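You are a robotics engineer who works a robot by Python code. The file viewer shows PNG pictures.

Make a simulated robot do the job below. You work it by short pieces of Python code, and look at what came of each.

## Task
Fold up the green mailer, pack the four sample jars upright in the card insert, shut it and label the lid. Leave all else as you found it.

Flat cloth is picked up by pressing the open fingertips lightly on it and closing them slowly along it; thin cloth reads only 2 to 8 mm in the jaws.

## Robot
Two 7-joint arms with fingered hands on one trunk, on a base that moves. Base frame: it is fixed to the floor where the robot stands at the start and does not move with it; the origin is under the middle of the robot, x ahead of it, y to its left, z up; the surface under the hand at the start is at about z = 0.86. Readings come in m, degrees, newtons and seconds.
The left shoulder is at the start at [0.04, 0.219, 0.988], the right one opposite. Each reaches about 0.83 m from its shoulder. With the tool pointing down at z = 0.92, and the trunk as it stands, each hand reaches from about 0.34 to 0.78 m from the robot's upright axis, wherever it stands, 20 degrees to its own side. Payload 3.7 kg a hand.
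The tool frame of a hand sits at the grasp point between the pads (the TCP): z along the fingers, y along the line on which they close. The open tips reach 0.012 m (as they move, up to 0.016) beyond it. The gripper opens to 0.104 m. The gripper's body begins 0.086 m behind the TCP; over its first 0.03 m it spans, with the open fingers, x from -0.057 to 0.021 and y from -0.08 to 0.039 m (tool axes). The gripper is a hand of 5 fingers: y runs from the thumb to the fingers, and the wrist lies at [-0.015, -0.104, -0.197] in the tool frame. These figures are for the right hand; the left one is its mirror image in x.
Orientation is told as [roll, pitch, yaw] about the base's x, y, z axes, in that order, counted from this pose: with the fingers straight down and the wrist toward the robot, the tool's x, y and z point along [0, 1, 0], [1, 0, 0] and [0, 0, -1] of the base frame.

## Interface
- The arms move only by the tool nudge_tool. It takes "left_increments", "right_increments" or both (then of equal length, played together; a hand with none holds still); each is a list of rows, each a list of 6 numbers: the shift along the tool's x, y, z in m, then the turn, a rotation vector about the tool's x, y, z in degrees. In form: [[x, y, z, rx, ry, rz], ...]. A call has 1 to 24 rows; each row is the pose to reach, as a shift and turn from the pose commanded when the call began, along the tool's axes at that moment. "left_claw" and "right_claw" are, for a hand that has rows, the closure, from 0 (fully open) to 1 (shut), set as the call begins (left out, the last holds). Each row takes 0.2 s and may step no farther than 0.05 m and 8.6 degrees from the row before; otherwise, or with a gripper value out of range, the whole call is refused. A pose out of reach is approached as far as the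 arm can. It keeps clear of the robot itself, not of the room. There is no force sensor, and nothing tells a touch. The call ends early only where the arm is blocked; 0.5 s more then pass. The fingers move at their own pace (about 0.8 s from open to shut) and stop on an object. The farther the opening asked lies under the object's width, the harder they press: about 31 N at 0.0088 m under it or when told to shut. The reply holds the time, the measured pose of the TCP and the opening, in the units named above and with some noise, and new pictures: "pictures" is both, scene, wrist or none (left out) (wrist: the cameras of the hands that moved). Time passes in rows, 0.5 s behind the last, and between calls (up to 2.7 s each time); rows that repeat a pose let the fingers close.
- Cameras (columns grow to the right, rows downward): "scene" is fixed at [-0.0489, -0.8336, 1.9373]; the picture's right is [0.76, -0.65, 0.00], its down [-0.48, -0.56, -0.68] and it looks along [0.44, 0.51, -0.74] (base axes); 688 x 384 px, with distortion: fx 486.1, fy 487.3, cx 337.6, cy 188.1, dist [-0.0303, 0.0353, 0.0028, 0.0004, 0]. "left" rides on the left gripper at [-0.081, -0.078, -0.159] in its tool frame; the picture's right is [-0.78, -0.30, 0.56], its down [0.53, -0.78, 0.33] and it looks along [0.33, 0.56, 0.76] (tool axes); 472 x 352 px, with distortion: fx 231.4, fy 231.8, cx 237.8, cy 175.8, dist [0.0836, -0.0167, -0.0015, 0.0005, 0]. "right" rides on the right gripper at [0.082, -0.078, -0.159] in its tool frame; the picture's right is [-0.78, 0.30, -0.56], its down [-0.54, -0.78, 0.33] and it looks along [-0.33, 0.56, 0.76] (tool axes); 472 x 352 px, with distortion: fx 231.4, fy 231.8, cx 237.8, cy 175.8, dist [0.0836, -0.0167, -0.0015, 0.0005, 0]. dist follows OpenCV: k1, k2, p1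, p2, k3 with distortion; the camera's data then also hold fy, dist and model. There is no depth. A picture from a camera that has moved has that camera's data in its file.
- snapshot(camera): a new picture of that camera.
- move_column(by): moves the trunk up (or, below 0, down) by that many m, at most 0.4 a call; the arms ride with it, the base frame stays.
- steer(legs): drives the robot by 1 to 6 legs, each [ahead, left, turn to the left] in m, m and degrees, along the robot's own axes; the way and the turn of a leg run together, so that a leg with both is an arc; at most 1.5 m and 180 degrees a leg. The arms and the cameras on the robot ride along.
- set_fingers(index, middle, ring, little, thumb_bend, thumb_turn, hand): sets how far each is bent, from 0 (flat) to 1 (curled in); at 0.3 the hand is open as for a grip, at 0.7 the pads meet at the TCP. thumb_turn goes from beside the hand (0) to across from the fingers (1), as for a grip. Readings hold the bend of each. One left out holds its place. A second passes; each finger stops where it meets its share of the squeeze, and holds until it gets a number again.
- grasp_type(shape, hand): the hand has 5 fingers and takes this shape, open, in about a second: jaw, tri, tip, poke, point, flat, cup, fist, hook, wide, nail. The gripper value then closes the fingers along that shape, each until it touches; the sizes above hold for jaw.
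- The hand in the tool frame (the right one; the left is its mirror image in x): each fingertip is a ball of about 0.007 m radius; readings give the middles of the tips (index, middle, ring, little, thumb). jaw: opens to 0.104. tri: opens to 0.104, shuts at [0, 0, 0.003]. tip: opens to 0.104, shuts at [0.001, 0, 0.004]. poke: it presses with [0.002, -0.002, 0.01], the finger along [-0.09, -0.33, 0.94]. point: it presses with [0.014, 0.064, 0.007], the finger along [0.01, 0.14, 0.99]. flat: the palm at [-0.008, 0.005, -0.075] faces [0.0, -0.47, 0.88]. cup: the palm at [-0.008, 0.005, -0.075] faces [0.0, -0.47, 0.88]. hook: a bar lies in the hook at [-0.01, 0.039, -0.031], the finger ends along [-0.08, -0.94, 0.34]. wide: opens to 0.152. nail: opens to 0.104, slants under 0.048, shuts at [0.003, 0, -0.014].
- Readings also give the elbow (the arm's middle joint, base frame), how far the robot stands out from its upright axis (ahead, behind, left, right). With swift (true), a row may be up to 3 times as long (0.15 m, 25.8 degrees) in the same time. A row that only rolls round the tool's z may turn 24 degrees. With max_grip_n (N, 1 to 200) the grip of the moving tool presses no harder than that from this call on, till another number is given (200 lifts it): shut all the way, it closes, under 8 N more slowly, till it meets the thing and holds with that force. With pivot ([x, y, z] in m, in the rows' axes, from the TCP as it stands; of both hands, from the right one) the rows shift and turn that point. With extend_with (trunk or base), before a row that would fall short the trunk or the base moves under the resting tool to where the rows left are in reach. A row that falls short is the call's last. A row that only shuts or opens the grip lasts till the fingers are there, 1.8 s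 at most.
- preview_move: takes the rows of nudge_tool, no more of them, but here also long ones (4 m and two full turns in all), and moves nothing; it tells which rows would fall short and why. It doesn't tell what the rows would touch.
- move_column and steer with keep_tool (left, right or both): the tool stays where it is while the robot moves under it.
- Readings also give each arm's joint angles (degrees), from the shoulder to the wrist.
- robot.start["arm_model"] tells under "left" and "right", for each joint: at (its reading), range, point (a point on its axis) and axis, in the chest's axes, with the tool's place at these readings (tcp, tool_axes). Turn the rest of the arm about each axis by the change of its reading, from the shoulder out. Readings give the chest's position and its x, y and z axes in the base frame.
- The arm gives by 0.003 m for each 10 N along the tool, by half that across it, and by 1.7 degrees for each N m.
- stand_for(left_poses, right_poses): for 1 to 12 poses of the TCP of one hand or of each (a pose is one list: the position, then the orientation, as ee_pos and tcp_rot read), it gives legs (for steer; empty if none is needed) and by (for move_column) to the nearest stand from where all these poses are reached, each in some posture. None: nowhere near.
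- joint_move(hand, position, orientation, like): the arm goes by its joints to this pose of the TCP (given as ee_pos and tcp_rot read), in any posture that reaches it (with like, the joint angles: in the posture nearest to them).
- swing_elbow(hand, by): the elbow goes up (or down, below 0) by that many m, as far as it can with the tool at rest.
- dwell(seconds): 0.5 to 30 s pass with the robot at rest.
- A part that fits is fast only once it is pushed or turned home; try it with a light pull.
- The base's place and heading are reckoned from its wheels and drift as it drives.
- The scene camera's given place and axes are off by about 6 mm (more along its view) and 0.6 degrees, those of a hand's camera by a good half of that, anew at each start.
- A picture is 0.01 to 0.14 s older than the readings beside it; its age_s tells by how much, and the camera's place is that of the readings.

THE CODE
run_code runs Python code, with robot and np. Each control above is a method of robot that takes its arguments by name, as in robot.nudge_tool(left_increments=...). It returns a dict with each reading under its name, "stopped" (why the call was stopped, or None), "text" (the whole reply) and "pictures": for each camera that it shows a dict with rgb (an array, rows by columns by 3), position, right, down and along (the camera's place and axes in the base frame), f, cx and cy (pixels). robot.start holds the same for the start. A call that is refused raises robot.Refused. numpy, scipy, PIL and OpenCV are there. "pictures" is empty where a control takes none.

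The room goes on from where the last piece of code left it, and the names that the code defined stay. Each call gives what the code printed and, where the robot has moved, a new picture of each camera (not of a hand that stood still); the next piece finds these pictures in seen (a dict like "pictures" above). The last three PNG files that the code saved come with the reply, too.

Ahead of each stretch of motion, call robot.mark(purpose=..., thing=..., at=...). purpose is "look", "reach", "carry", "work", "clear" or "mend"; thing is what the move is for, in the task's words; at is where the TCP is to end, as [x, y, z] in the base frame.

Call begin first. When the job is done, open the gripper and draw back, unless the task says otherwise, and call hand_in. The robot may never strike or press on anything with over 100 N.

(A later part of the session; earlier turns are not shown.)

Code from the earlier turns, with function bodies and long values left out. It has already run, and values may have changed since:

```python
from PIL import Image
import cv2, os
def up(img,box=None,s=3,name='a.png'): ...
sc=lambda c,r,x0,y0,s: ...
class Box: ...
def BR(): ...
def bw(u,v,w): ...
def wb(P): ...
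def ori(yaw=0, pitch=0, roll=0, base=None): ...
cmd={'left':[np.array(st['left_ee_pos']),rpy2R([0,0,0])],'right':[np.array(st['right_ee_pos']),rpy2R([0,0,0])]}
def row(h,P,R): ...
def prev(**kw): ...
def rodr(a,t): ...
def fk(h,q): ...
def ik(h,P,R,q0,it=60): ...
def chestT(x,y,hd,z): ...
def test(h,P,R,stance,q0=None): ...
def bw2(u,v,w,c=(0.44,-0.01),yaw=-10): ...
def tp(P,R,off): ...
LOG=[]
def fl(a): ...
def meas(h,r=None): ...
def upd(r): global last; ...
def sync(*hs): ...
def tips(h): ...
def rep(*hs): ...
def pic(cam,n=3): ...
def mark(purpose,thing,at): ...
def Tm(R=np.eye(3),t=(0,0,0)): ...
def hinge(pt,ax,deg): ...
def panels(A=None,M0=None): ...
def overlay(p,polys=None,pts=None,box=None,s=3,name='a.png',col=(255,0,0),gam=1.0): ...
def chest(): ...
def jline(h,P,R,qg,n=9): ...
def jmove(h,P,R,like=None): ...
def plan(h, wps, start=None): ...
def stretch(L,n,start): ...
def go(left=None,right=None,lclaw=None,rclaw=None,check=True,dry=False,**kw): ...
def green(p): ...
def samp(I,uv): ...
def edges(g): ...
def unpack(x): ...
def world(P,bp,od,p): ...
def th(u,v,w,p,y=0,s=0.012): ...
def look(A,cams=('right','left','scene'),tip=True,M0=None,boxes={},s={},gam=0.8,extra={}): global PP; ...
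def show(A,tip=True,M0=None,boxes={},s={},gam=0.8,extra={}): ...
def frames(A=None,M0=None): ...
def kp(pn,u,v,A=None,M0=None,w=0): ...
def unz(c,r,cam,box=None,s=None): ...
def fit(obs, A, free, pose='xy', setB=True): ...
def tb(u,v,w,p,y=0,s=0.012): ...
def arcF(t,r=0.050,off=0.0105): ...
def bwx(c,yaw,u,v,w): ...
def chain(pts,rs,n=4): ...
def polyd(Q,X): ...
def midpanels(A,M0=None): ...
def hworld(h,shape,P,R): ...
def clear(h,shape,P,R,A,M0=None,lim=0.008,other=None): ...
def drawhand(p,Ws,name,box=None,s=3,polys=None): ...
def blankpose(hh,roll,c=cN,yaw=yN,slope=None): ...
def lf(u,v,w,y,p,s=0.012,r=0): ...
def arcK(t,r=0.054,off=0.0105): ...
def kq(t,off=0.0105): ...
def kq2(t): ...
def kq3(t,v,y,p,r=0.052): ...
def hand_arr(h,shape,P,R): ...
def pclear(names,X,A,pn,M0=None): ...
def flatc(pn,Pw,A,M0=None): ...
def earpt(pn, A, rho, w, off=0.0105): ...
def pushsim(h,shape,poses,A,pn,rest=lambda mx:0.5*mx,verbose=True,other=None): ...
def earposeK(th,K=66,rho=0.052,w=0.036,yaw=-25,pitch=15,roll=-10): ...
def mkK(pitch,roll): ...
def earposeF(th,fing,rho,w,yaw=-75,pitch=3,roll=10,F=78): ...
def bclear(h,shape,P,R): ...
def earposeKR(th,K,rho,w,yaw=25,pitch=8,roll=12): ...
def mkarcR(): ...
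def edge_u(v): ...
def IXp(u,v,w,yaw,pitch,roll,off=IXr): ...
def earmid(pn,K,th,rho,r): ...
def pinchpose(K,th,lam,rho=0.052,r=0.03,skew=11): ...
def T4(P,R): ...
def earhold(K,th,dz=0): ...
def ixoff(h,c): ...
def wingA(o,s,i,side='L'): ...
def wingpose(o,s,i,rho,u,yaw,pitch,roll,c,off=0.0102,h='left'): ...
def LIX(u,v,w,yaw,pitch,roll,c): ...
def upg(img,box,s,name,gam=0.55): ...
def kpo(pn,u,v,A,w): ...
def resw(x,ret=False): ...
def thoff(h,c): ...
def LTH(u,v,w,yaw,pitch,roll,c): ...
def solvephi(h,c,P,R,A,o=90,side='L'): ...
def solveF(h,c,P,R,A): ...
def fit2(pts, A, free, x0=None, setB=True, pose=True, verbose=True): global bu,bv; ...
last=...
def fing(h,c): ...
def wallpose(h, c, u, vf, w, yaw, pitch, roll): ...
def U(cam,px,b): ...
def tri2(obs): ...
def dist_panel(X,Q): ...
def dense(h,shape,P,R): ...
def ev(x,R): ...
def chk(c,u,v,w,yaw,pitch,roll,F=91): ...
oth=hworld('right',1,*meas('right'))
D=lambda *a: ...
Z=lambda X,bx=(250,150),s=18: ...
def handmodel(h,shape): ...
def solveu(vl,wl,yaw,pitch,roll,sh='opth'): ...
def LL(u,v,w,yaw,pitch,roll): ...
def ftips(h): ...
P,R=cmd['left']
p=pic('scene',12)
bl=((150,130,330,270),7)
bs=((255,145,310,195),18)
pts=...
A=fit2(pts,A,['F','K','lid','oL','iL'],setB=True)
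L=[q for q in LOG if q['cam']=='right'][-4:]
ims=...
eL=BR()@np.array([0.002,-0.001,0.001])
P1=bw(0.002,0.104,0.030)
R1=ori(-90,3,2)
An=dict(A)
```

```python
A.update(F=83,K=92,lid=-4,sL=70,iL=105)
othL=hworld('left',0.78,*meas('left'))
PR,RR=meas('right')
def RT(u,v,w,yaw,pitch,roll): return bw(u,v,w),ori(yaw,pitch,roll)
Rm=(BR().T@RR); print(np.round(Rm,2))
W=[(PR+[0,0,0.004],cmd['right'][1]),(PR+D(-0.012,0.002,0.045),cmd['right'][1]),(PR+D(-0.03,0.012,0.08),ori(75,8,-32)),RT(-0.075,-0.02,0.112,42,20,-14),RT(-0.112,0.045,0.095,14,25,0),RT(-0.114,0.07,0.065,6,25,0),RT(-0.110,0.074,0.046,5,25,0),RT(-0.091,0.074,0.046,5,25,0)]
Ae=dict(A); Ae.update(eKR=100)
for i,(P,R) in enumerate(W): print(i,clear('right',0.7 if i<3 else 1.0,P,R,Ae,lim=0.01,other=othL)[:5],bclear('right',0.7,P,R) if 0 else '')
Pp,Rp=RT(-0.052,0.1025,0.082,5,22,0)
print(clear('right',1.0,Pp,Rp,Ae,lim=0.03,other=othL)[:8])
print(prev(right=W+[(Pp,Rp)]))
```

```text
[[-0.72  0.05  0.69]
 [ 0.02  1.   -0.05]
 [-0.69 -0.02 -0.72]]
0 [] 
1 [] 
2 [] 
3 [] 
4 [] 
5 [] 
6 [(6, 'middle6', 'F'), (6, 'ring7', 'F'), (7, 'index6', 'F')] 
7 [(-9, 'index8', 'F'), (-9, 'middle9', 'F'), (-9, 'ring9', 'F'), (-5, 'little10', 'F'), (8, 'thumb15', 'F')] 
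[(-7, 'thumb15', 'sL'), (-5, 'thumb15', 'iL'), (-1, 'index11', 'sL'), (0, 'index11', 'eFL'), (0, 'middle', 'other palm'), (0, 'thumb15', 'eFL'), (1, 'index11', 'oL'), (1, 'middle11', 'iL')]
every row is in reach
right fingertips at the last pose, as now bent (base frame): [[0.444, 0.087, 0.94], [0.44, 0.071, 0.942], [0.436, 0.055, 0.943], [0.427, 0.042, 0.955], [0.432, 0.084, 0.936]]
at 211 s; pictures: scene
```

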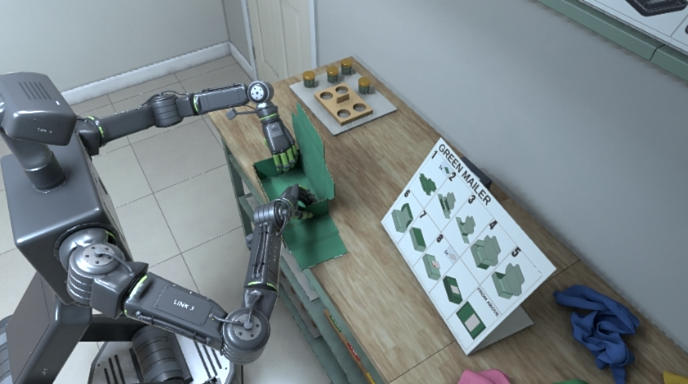

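```python
PL,RL=cmd['left']
mark('clear','back ear of the mailer',W[2][0])
go(right=[(W[0][0],W[0][1],2)]+W[1:3],left=[(PL+[0,0,-0.003],RL,1)],rclaw=0.7)
Wp=RT(-0.093,0.074,0.046,5,25,0)
mark('work','front wall of the mailer',Wp[0])
go(right=W[3:7]+[(Wp[0],Wp[1],3)],rclaw=1.0)
print(last['left_fingertips']); print(last['right_fingertips'])
look(A,boxes={'scene':(220,130,310,210)},s={'scene':12})
```

```text
left tcp [0.4915 0.0695 0.8892] box [0.0015 0.1036 0.0281] err mm [ 1.5 -1.4  2.1] deg [ 0.1 -0.1  0.1] gap 0.018 bend [0.63, 0.64, 0.63, 0.65, 0.65, 1.0] q [ 70  23 -57  63  96 -82 -63]
right tcp [ 0.4264 -0.1082  0.9676] box [-0.015  -0.0849  0.1065] err mm [3.1 0.2 0.1] deg [ 0.1  0.2 -0.2] gap 0.0332 bend [0.58, 0.58, 0.58, 0.58, 0.57, 1.0] q [ 71  48 -65 116  58 -56 -10]
right tcp [0.391  0.0656 0.9067] box [-0.0945  0.0736  0.0456] err mm [-1.5 -0.4 -0.4] deg [ 0.  -0.2  0.2] gap 0.0 bend [0.7, 0.72, 0.71, 0.71, 0.75, 1.0] q [  57    7  -76  114   -4 -106   75]
[[-0.0049, 0.0164, 0.0024], [0.011, 0.0154, 0.0011], [0.027, 0.0158, -0.0009], [0.0415, 0.0158, -0.0122], [0.0009, -0.0047, 0.0007]]
[[0.0074, 0.0038, 0.0051], [-0.0078, 0.0005, 0.0033], [-0.0276, 0.004, -0.0002], [-0.0425, 0.0054, -0.0118], [0.0003, -0.0007, 0.0002]]
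at 216 s; pictures: scene, right, left, a.png, b.png, c.png
```

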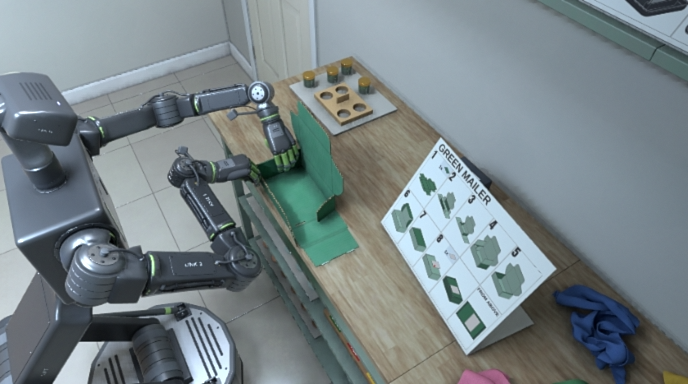

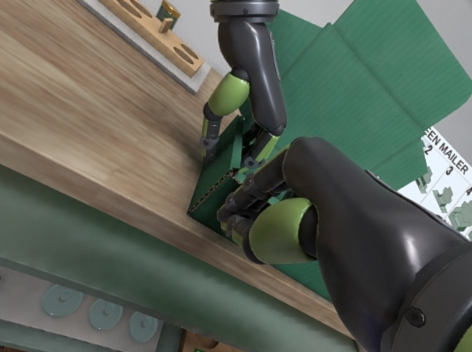

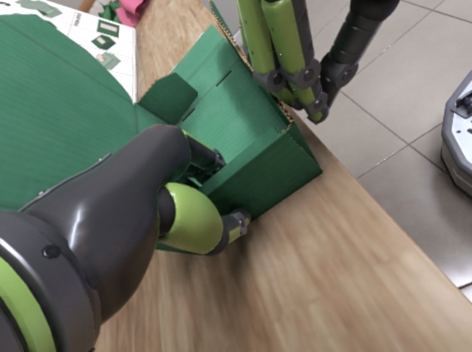

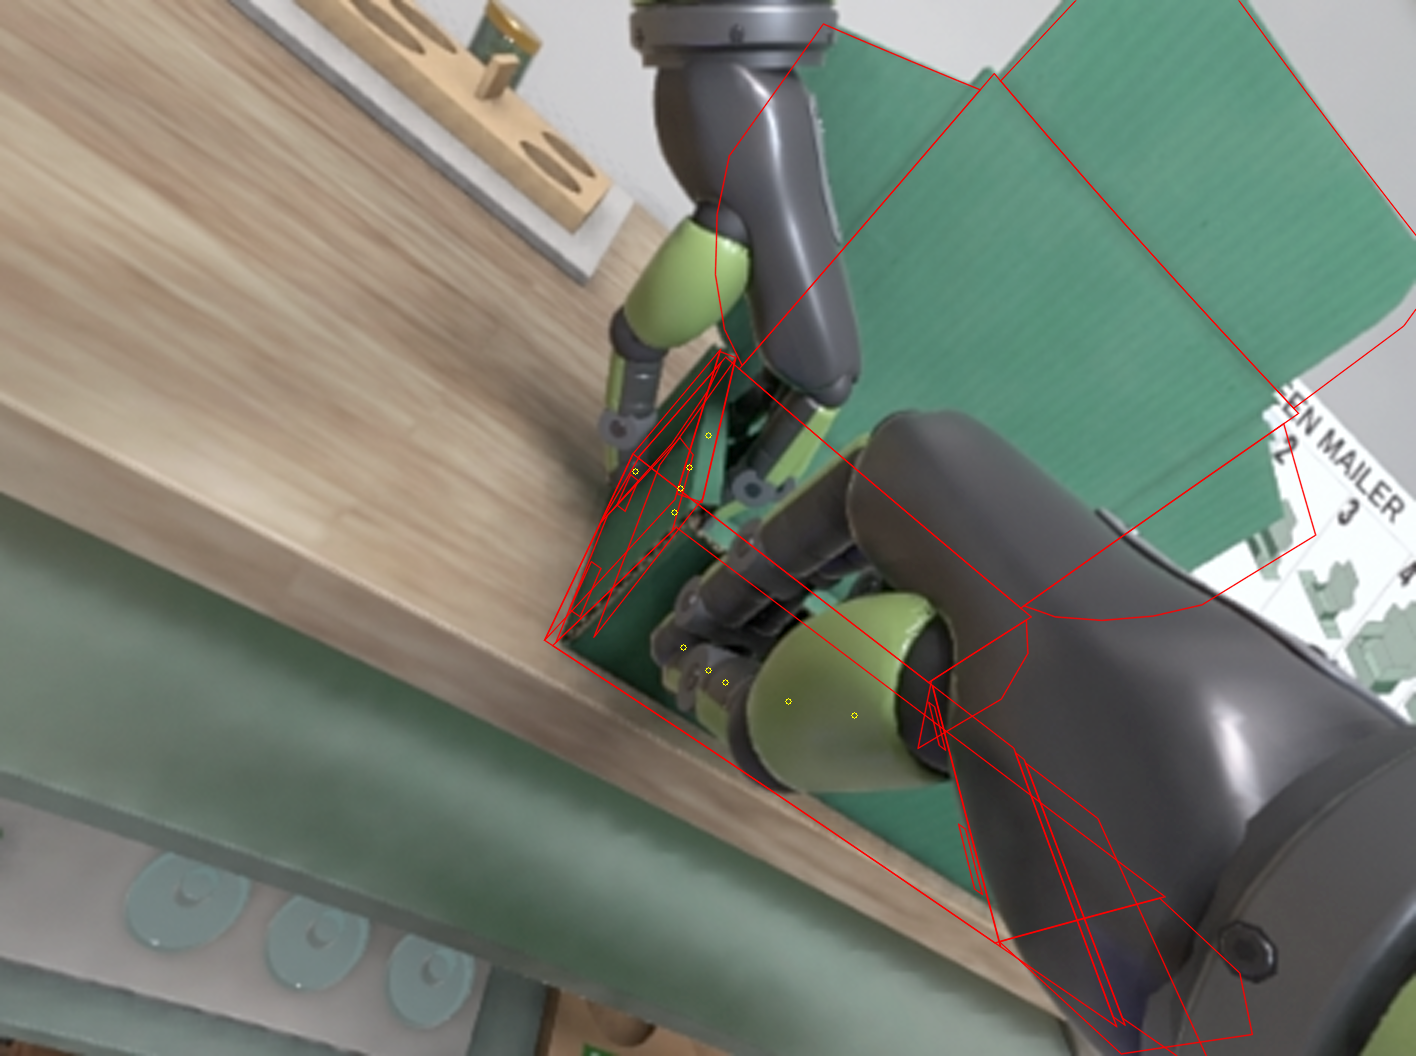

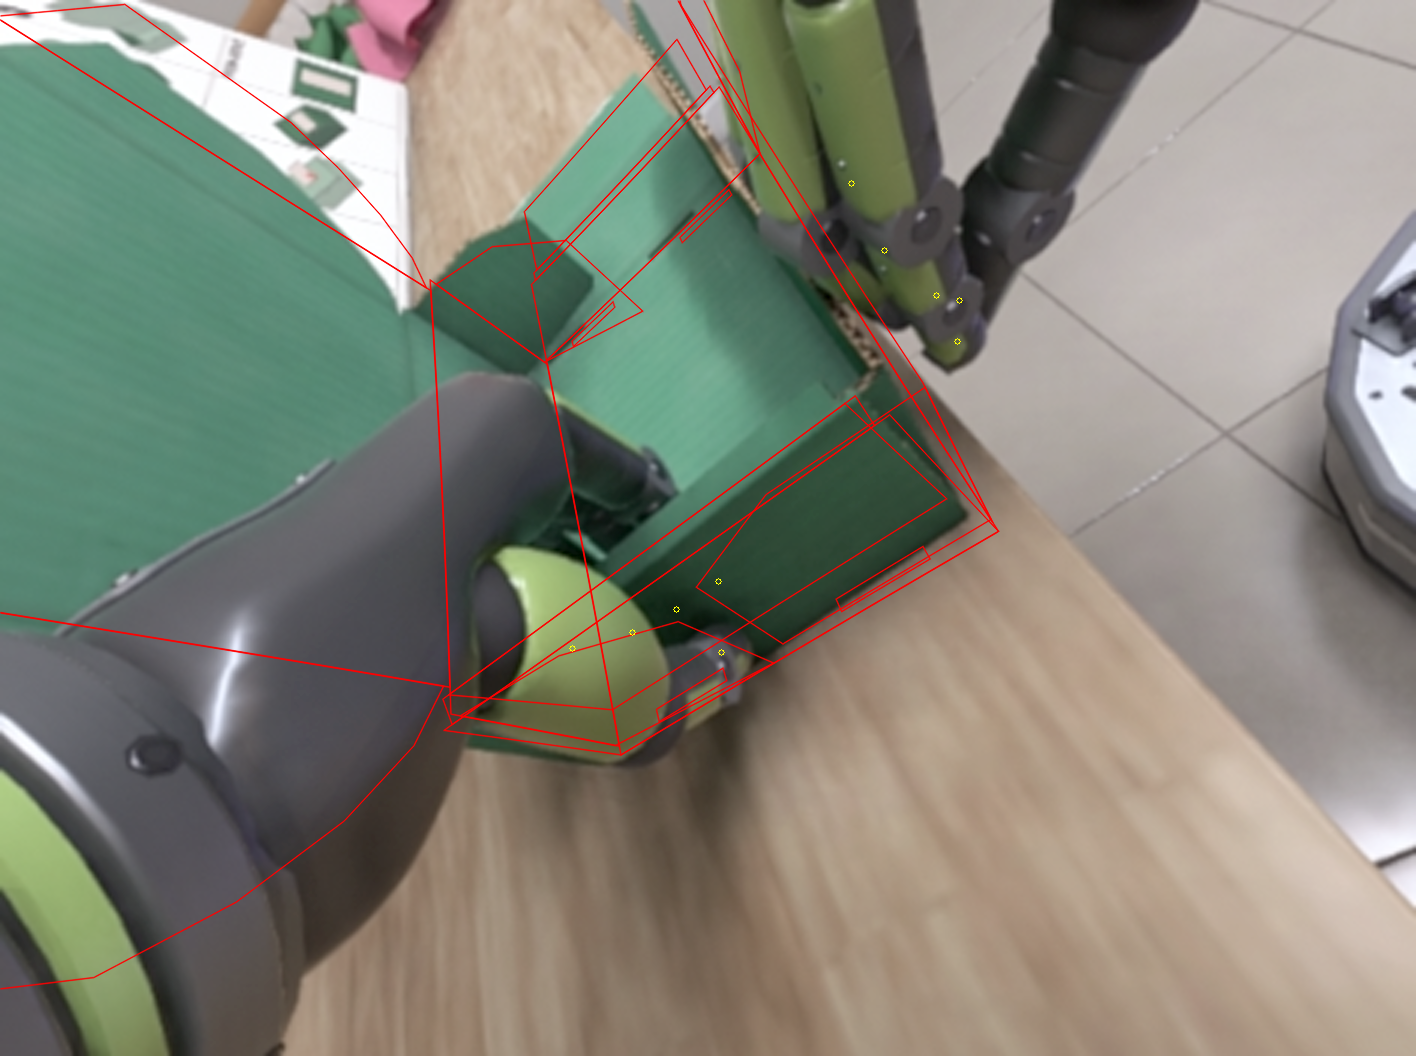

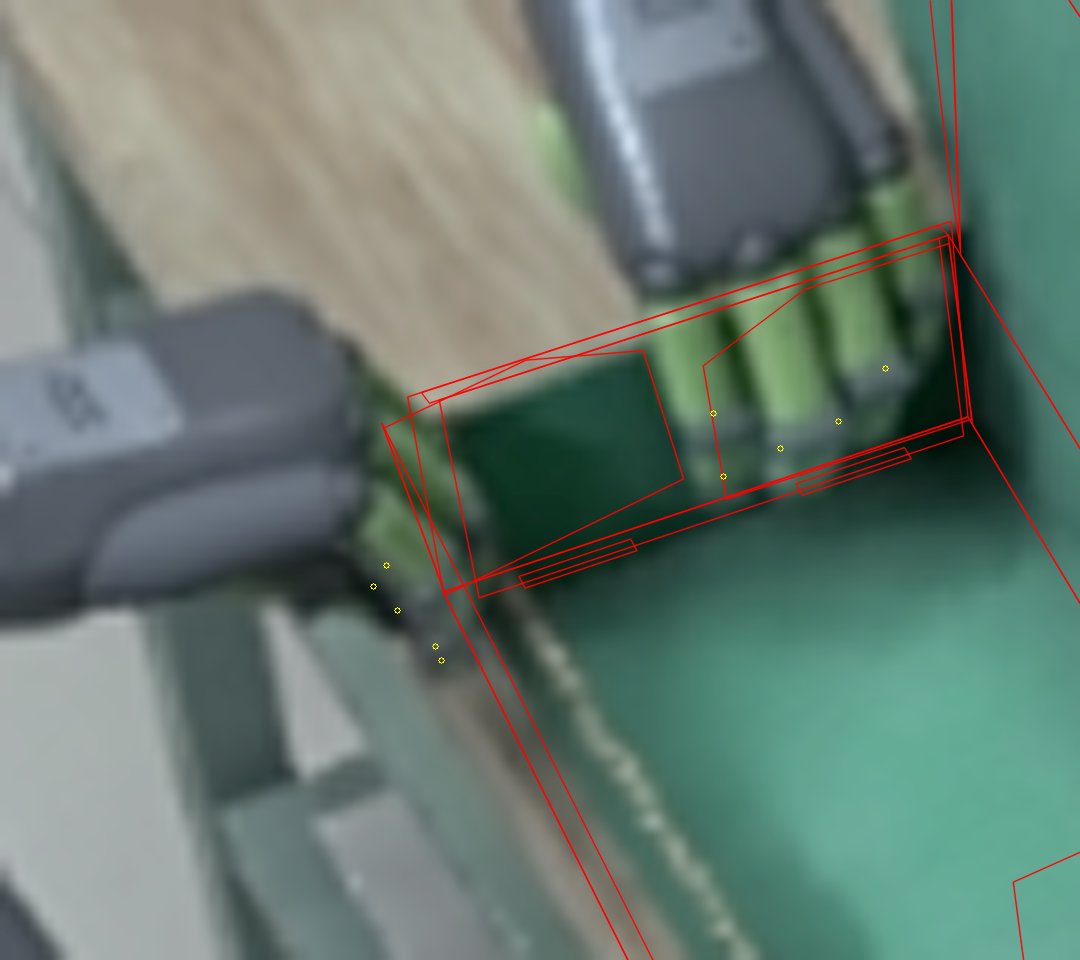

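```python
upg(PP['right']['rgb'],(175,100,275,225),8,'a.png',0.6)
upg(PP['left']['rgb'],(240,90,340,190),10,'b.png',0.6)
up(PP['scene']['rgb'],(230,100,370,280),5,'c.png')
```

```text
at 216 s; pictures: a.png, b.png, c.png
```

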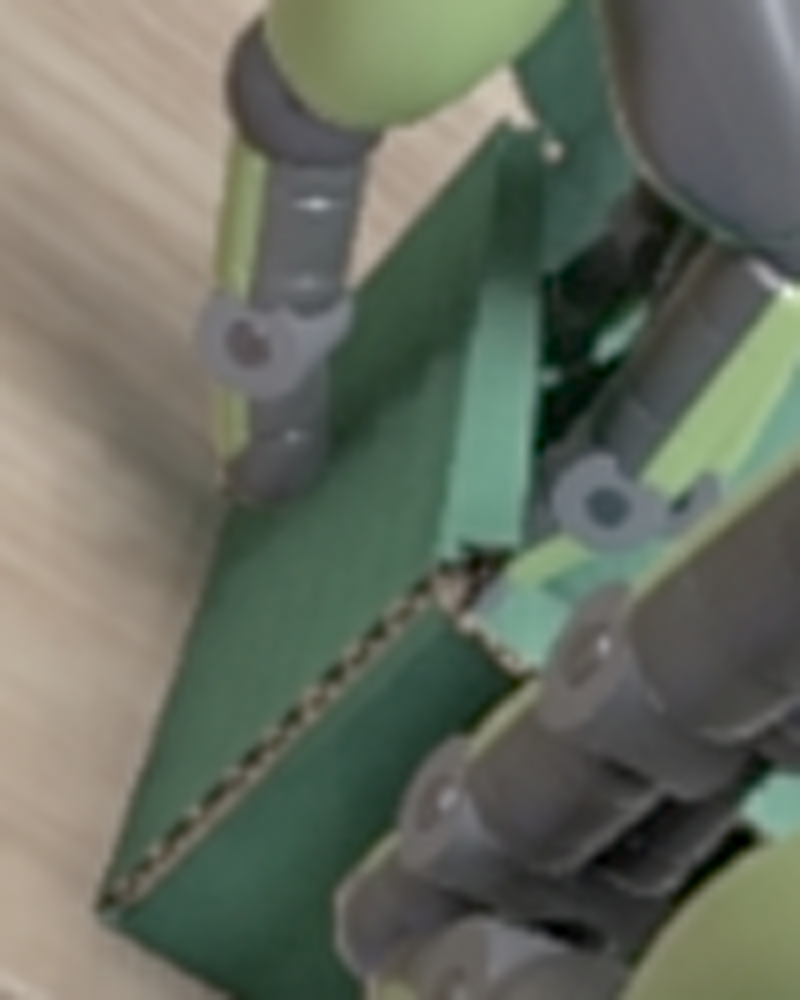

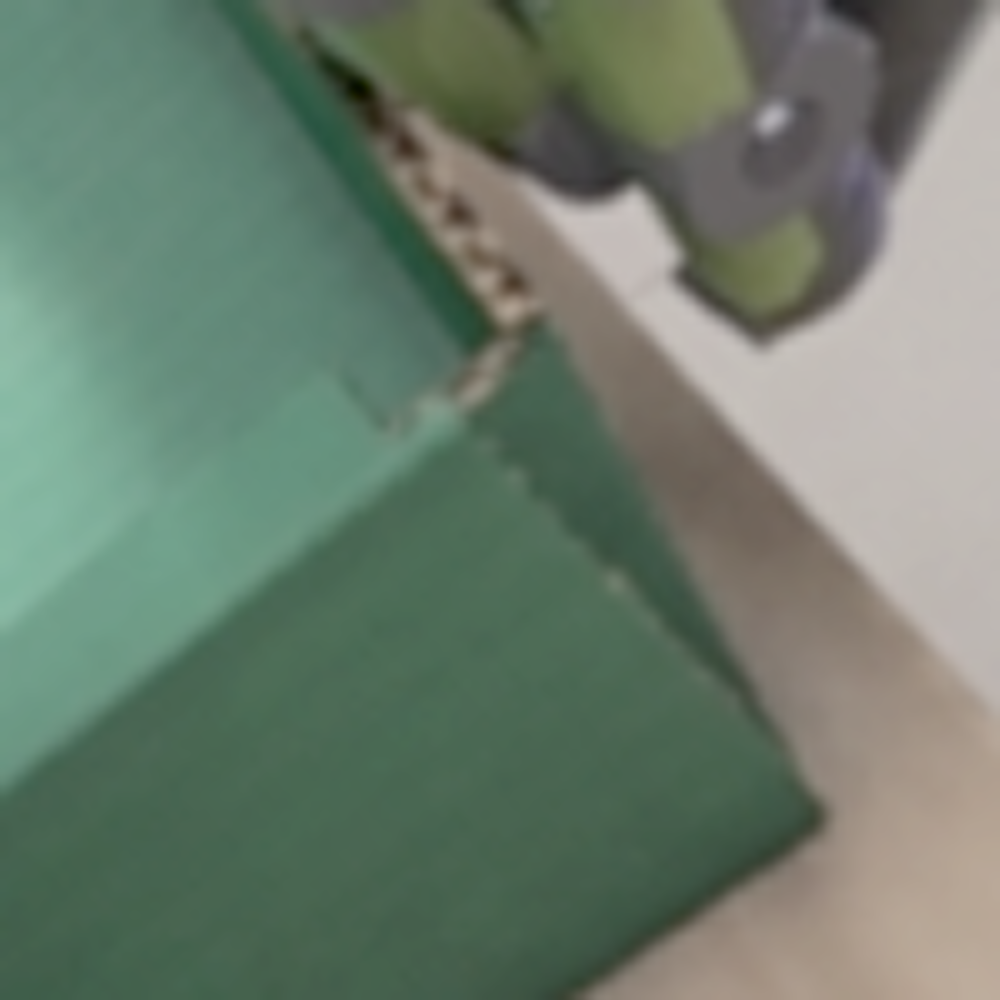

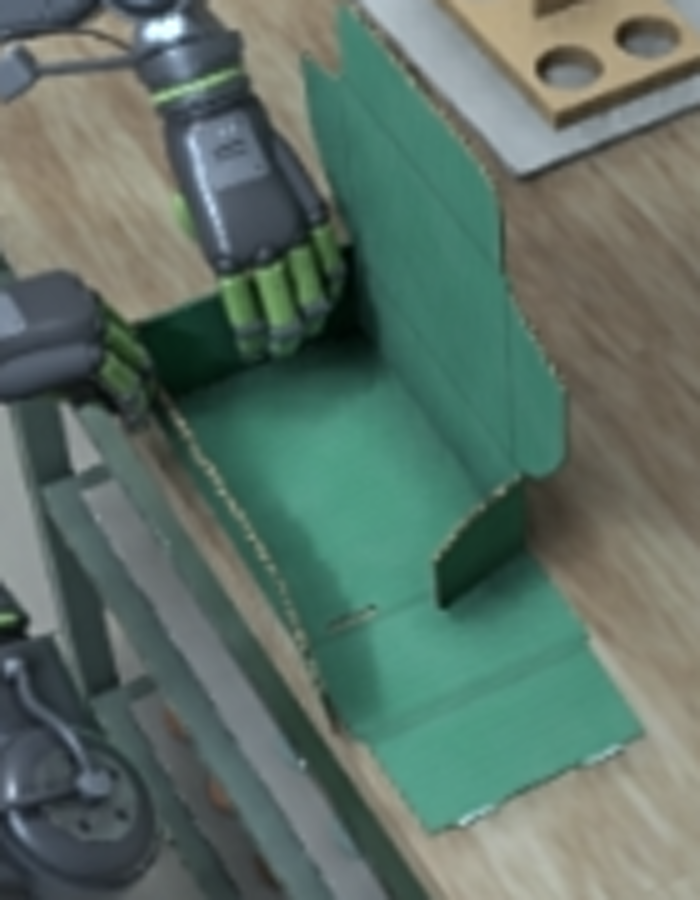

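```python
S=[q for q in LOG if q['cam']=='scene']
ck=[q['clock'] for q in S]; print(sorted(set(np.round(ck).astype(int))))
seenck=set(); sel=[]
for q in S:
    k=int(round(q['clock']))
    if 40<=k<=135 and k not in seenck: seenck.add(k); sel.append(q)
sel=sel[::max(1,len(sel)//20)][:20]
ims=[]
for q in sel:
    im=cv2.resize(q['rgb'][70:290,220:420],None,fx=1.4,fy=1.4,interpolation=cv2.INTER_CUBIC).copy(); cv2.putText(im,str(int(q['clock'])),(5,22),0,0.8,(255,0,0),2); ims.append(im)
while len(ims)%5: ims.append(np.zeros_like(ims[0]))
Image.fromarray(np.vstack([np.hstack(ims[i:i+5]) for i in range(0,len(ims),5)])).save('a.png')
```

```text
[np.int64(0), np.int64(4), np.int64(10), np.int64(20), np.int64(22), np.int64(25), np.int64(26), np.int64(29), np.int64(34), np.int64(36), np.int64(39), np.int64(42), np.int64(48), np.int64(52), np.int64(56), np.int64(64), np.int64(68), np.int64(69), np.int64(74), np.int64(86), np.int64(92), np.int64(101), np.int64(108), np.int64(114), np.int64(125), np.int64(127), np.int64(129), np.int64(133), np.int64(138), np.int64(142), np.int64(145), np.int64(148), np.int64(150), np.int64(153), np.int64(154), np.int64(155), np.int64(158), np.int64(159), np.int64(160), np.int64(164), np.int64(166), np.int64(168), np.int64(169), np.int64(172), np.int64(173), np.int64(175), np.int64(176), np.int64(177), np.int64(180), np.int64(182), np.int64(183), np.int64(188), np.int64(190), np.int64(192), np.int64(193), np.int64(194), np.int64(195), np.int64(196), np.int64(197), np.int64(198), np.int64(199), np.int64(203), np.int64(205), np.int64(206), np.int64(207), np.int64(208), np.int64(211), np.int64(216)]
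at 216 s; pictures: a.png
```

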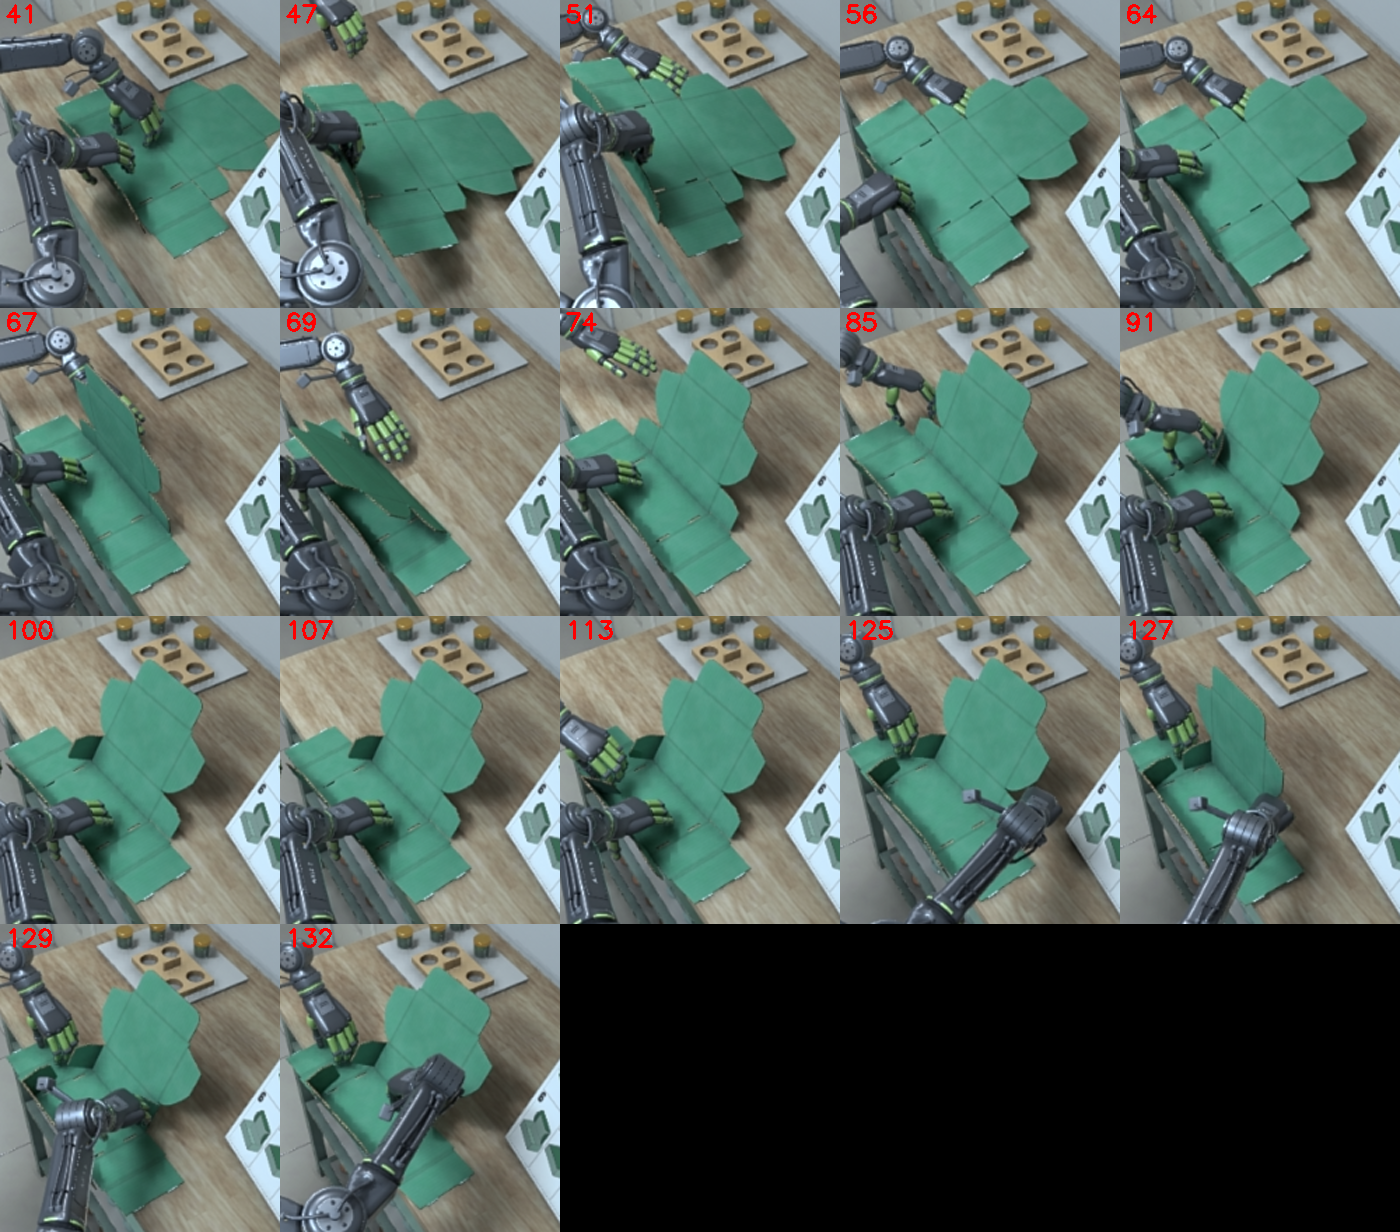

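```python
br=((175,100,275,225),8); bl=((240,90,340,190),10); bs=((230,100,370,280),5)
pts=[('right','base',-0.0715,0.1092,-0.002,(100,910),br),('right','oL',-0.0715,0.1765,-0.0015,(437,562),br),('right','oL',0.0715,0.1765,-0.0015,(505,122),br),('right','F',-0.1383,0.1046,-0.001,(452,610),br),
('right','lid',0.278,0.0965,0,(990,70)),('right','lid',0.278,-0.0965,0,(1275,393)),('right','K',0.1395,0.0985,0,(555,152),br),
('left','base',-0.023,-0.1013,0,(650,258)),('left','base',-0.052,-0.1013,0,(693,212)),('left','K',0.1395,-0.1,0,(413,312)),('left','base',0.070,-0.1046,0,(527,373)),('left','base',-0.0715,0.1092,-0.002,(967,515)),
('left','F',-0.1383,0.1046,0,(520,320),bl),('left','oL',-0.0715,0.1765,-0.0015,(465,412),bl),
('scene','iR',0.0667,-0.248,0,(642,735),bs),('scene','iR',-0.0667,-0.248,0,(430,830),bs),('scene','K',0.1395,-0.1,0,(522,473),bs),('scene','eKR',0.0735,-0.1714,0,(443,605),bs)]
A['eKR']=70
A=fit2(pts,A,['F','K','lid','oL','eKR'],setB=True)
rep(); print(np.round([wb(t) for t in tips('right')],4)); print(np.round([wb(t) for t in tips('left')],4))
A.update(sL=45,iL=135)
show(A,boxes={'scene':(230,100,370,280)},s={'scene':5})
```

```text
d [ 9.2 -6.4] 3.99 {'F': np.float64(85.3), 'K': np.float64(91.8), 'lid': np.float64(-3.3), 'oL': np.float64(89.8), 'eKR': np.float64(75.3)} res [2.9 3.3 1.4 4.7 0.3 1.6 1.8 1.  1.3 2.3 3.8 3.2 1.5 1.2 1.1 1.9 1.8 2.3] B [ 0.4722 -0.0366  0.8611] -11.12
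left tcp [0.4945 0.071  0.8898] box [0.0011 0.1098 0.0287] err mm [4.1 0.5 2.7] deg [ 0.1 -0.4  0.5] gap 0.0167 bend [0.64, 0.65, 0.65, 0.65, 0.65, 1.0] q [ 70  23 -57  63  96 -82 -63]
right tcp [0.391  0.0656 0.9067] box [-0.0994  0.0846  0.0456] err mm [-1.5 -0.3 -0.4] deg [ 0.  -0.2  0.2] gap 0.0 bend [0.7, 0.72, 0.71, 0.71, 0.75, 1.0] q [  57    7  -76  114   -4 -106   75]
[[-0.094   0.0921  0.0426]
 [-0.0974  0.0768  0.0428]
 [-0.0953  0.0571  0.0475]
 [-0.0987  0.0421  0.0586]
 [-0.1     0.0849  0.0451]]
[[-0.0047  0.0936  0.0269]
 [ 0.0112  0.0938  0.0288]
 [ 0.027   0.0926  0.0315]
 [ 0.0411  0.0923  0.0434]
 [ 0.0023  0.1144  0.0278]]
at 216 s; pictures: a.png, b.png, c.png
```

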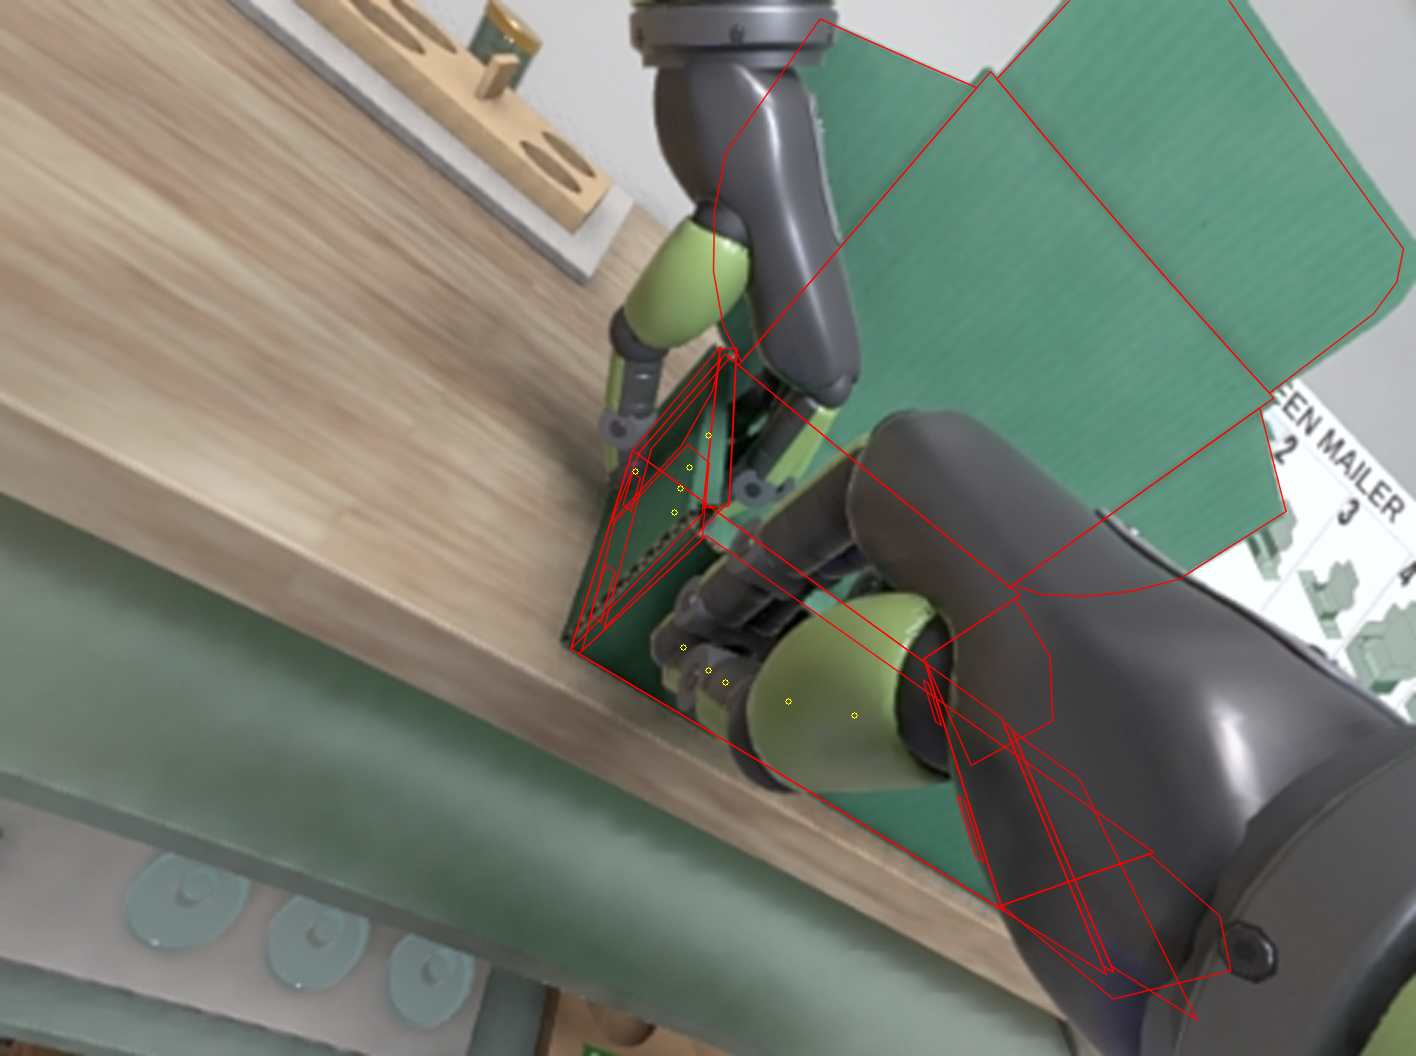

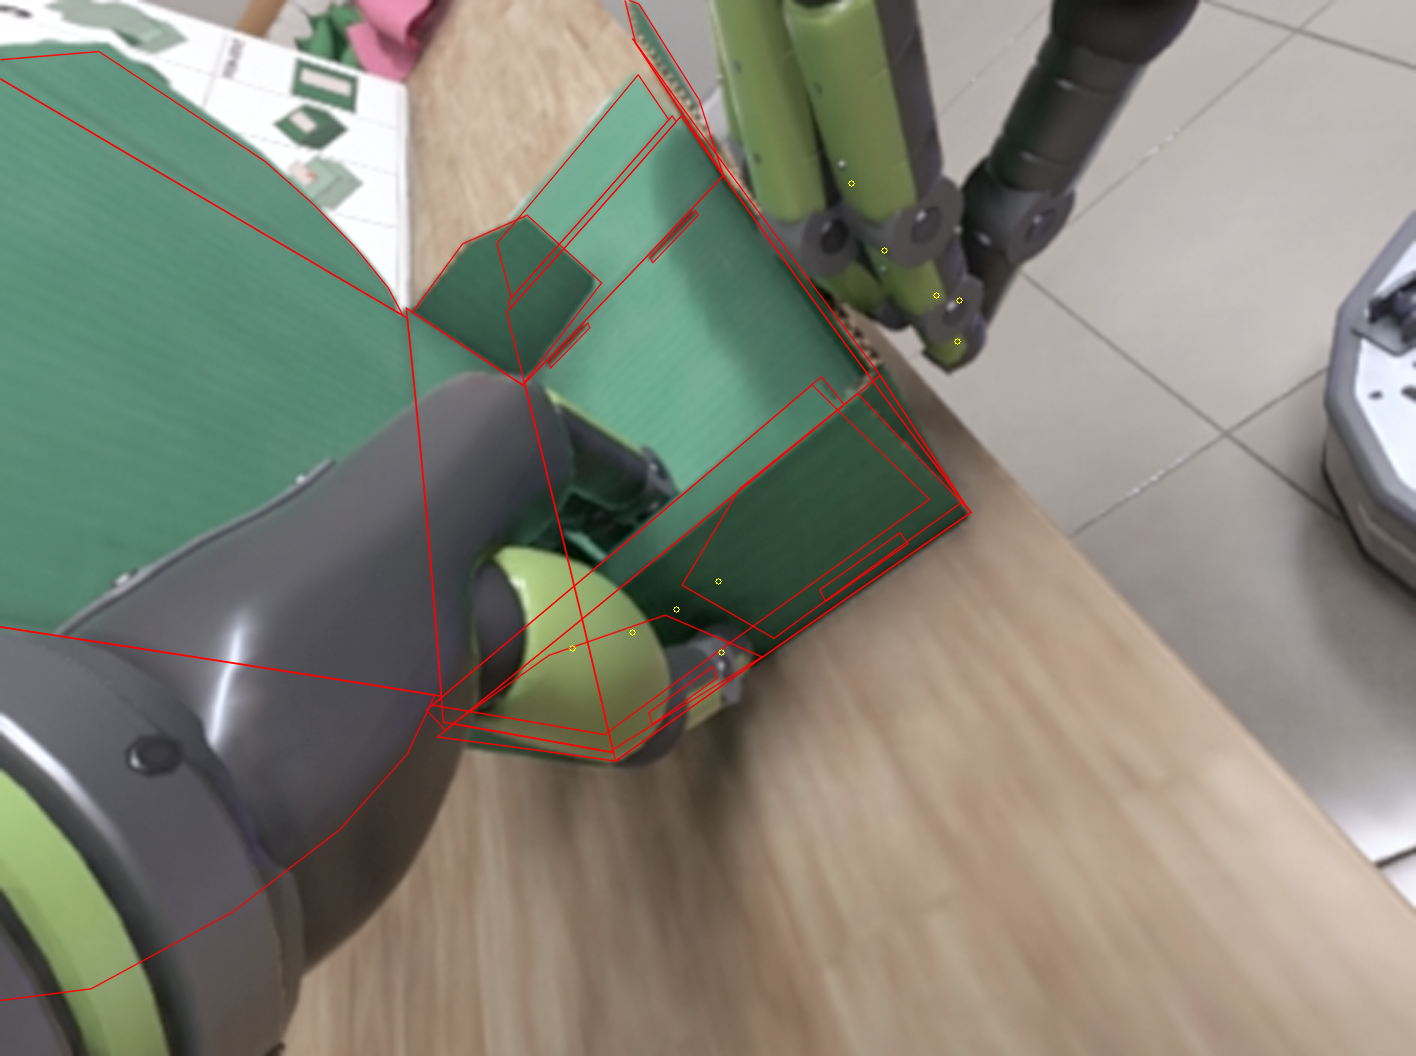

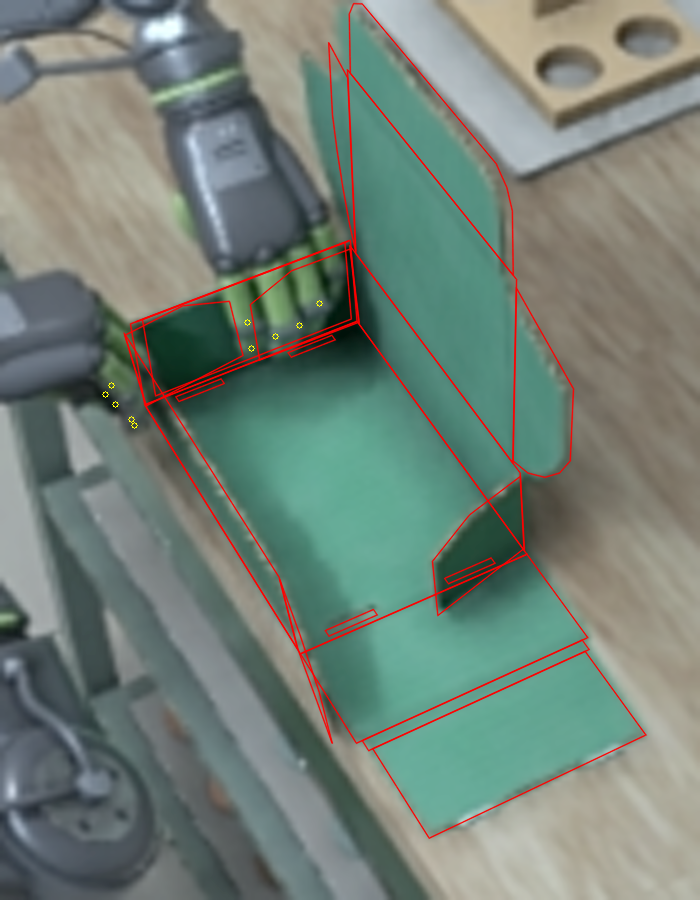

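```python
PL,RL=cmd['left']; PR,RR=cmd['right']
mark('work','front wall of the mailer',PR+D(0.009,0.012,0))
go(right=[(PR+D(-0.002,0.012,0.001),RR,1),(PR+D(0.009,0.012,0.001),RR,3)],left=[(PL+D(0,0,-0.004),RL,1),(PL+D(-0.001,0,-0.004),RL,3)])
print(last['left_fingertips'])
look(A,boxes={'scene':(230,100,370,280)},s={'scene':5})
upg(PP['right']['rgb'],(175,100,275,225),8,'a.png',0.6)
upg(PP['left']['rgb'],(240,90,340,190),10,'b.png',0.6)
```

```text
left tcp [0.4958 0.07   0.8876] box [0.0026 0.1091 0.0265] err mm [ 6.5 -0.2  4.5] deg [-0.2 -0.7  0.5] gap 0.0147 bend [0.65, 0.66, 0.65, 0.65, 0.75, 1.0] q [ 70  23 -57  62  96 -81 -63]
right tcp [0.4002 0.0772 0.9073] box [-0.0926  0.0977  0.0462] err mm [-3.7  0.9 -0.8] deg [ 0.  -0.3  0.2] gap 0.0 bend [0.71, 0.73, 0.71, 0.71, 0.75, 1.0] q [  58    4  -76  111   -4 -105   76]
[[-0.0046, 0.0152, 0.0033], [0.0108, 0.0143, 0.002], [0.027, 0.0158, -0.0009], [0.0415, 0.0158, -0.0122], [0.0023, -0.0045, 0.001]]
at 218 s; pictures: scene, right, c.png, a.png, b.png
```

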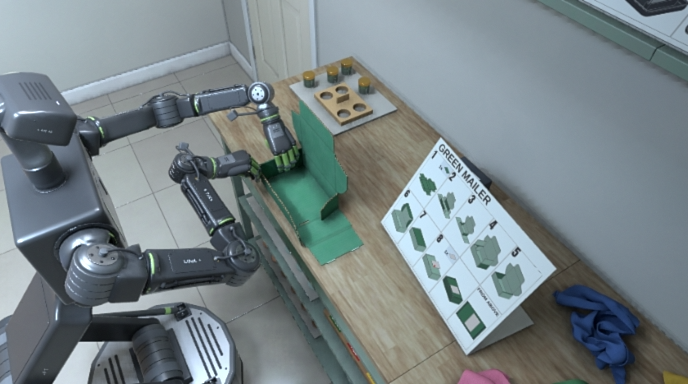

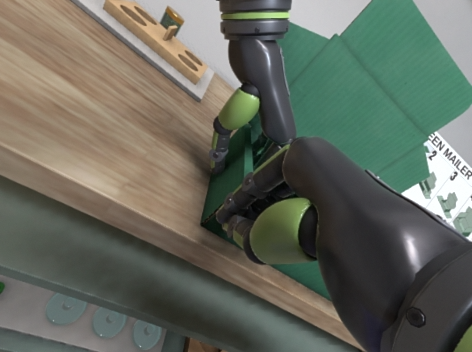

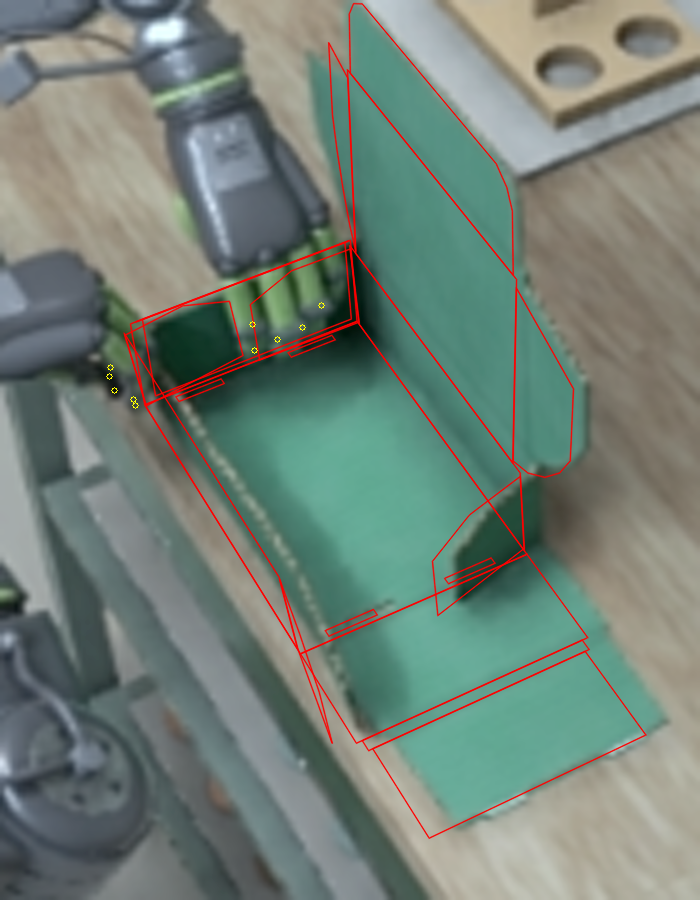

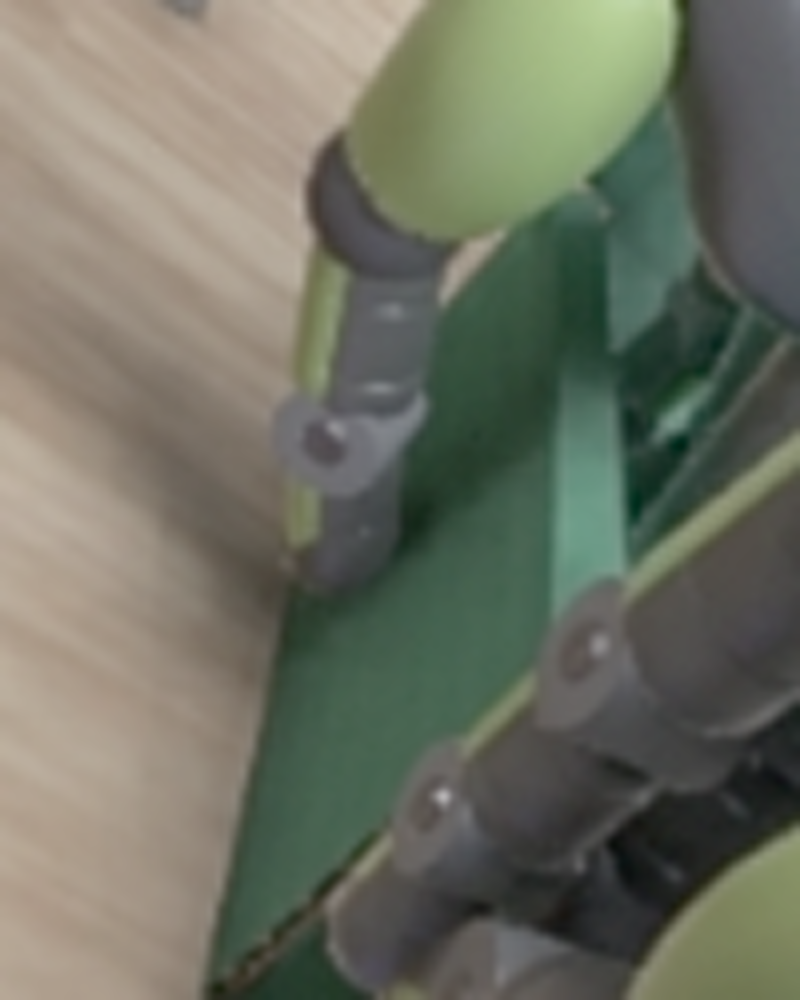

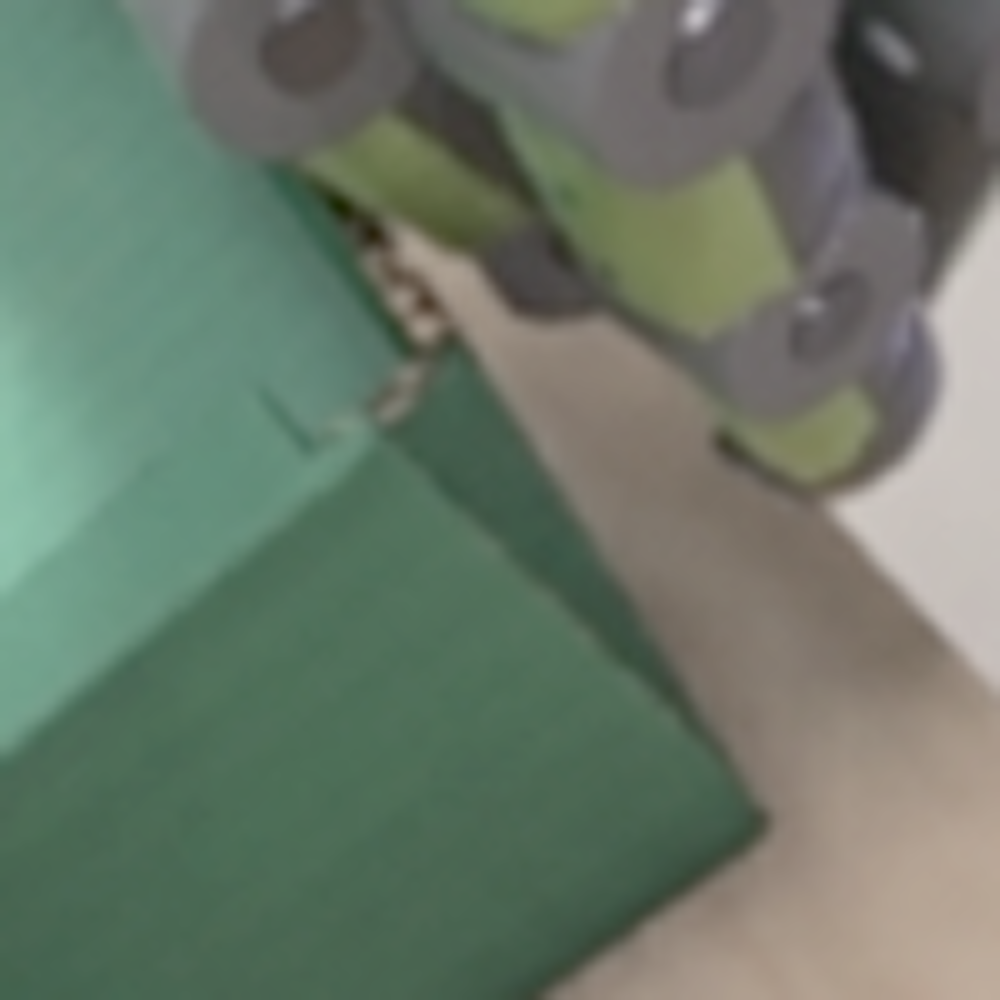

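```python
look(A,boxes={'scene':(230,100,370,280)},s={'scene':5})
```

```text
at 218 s; pictures: a.png, b.png, c.png
```

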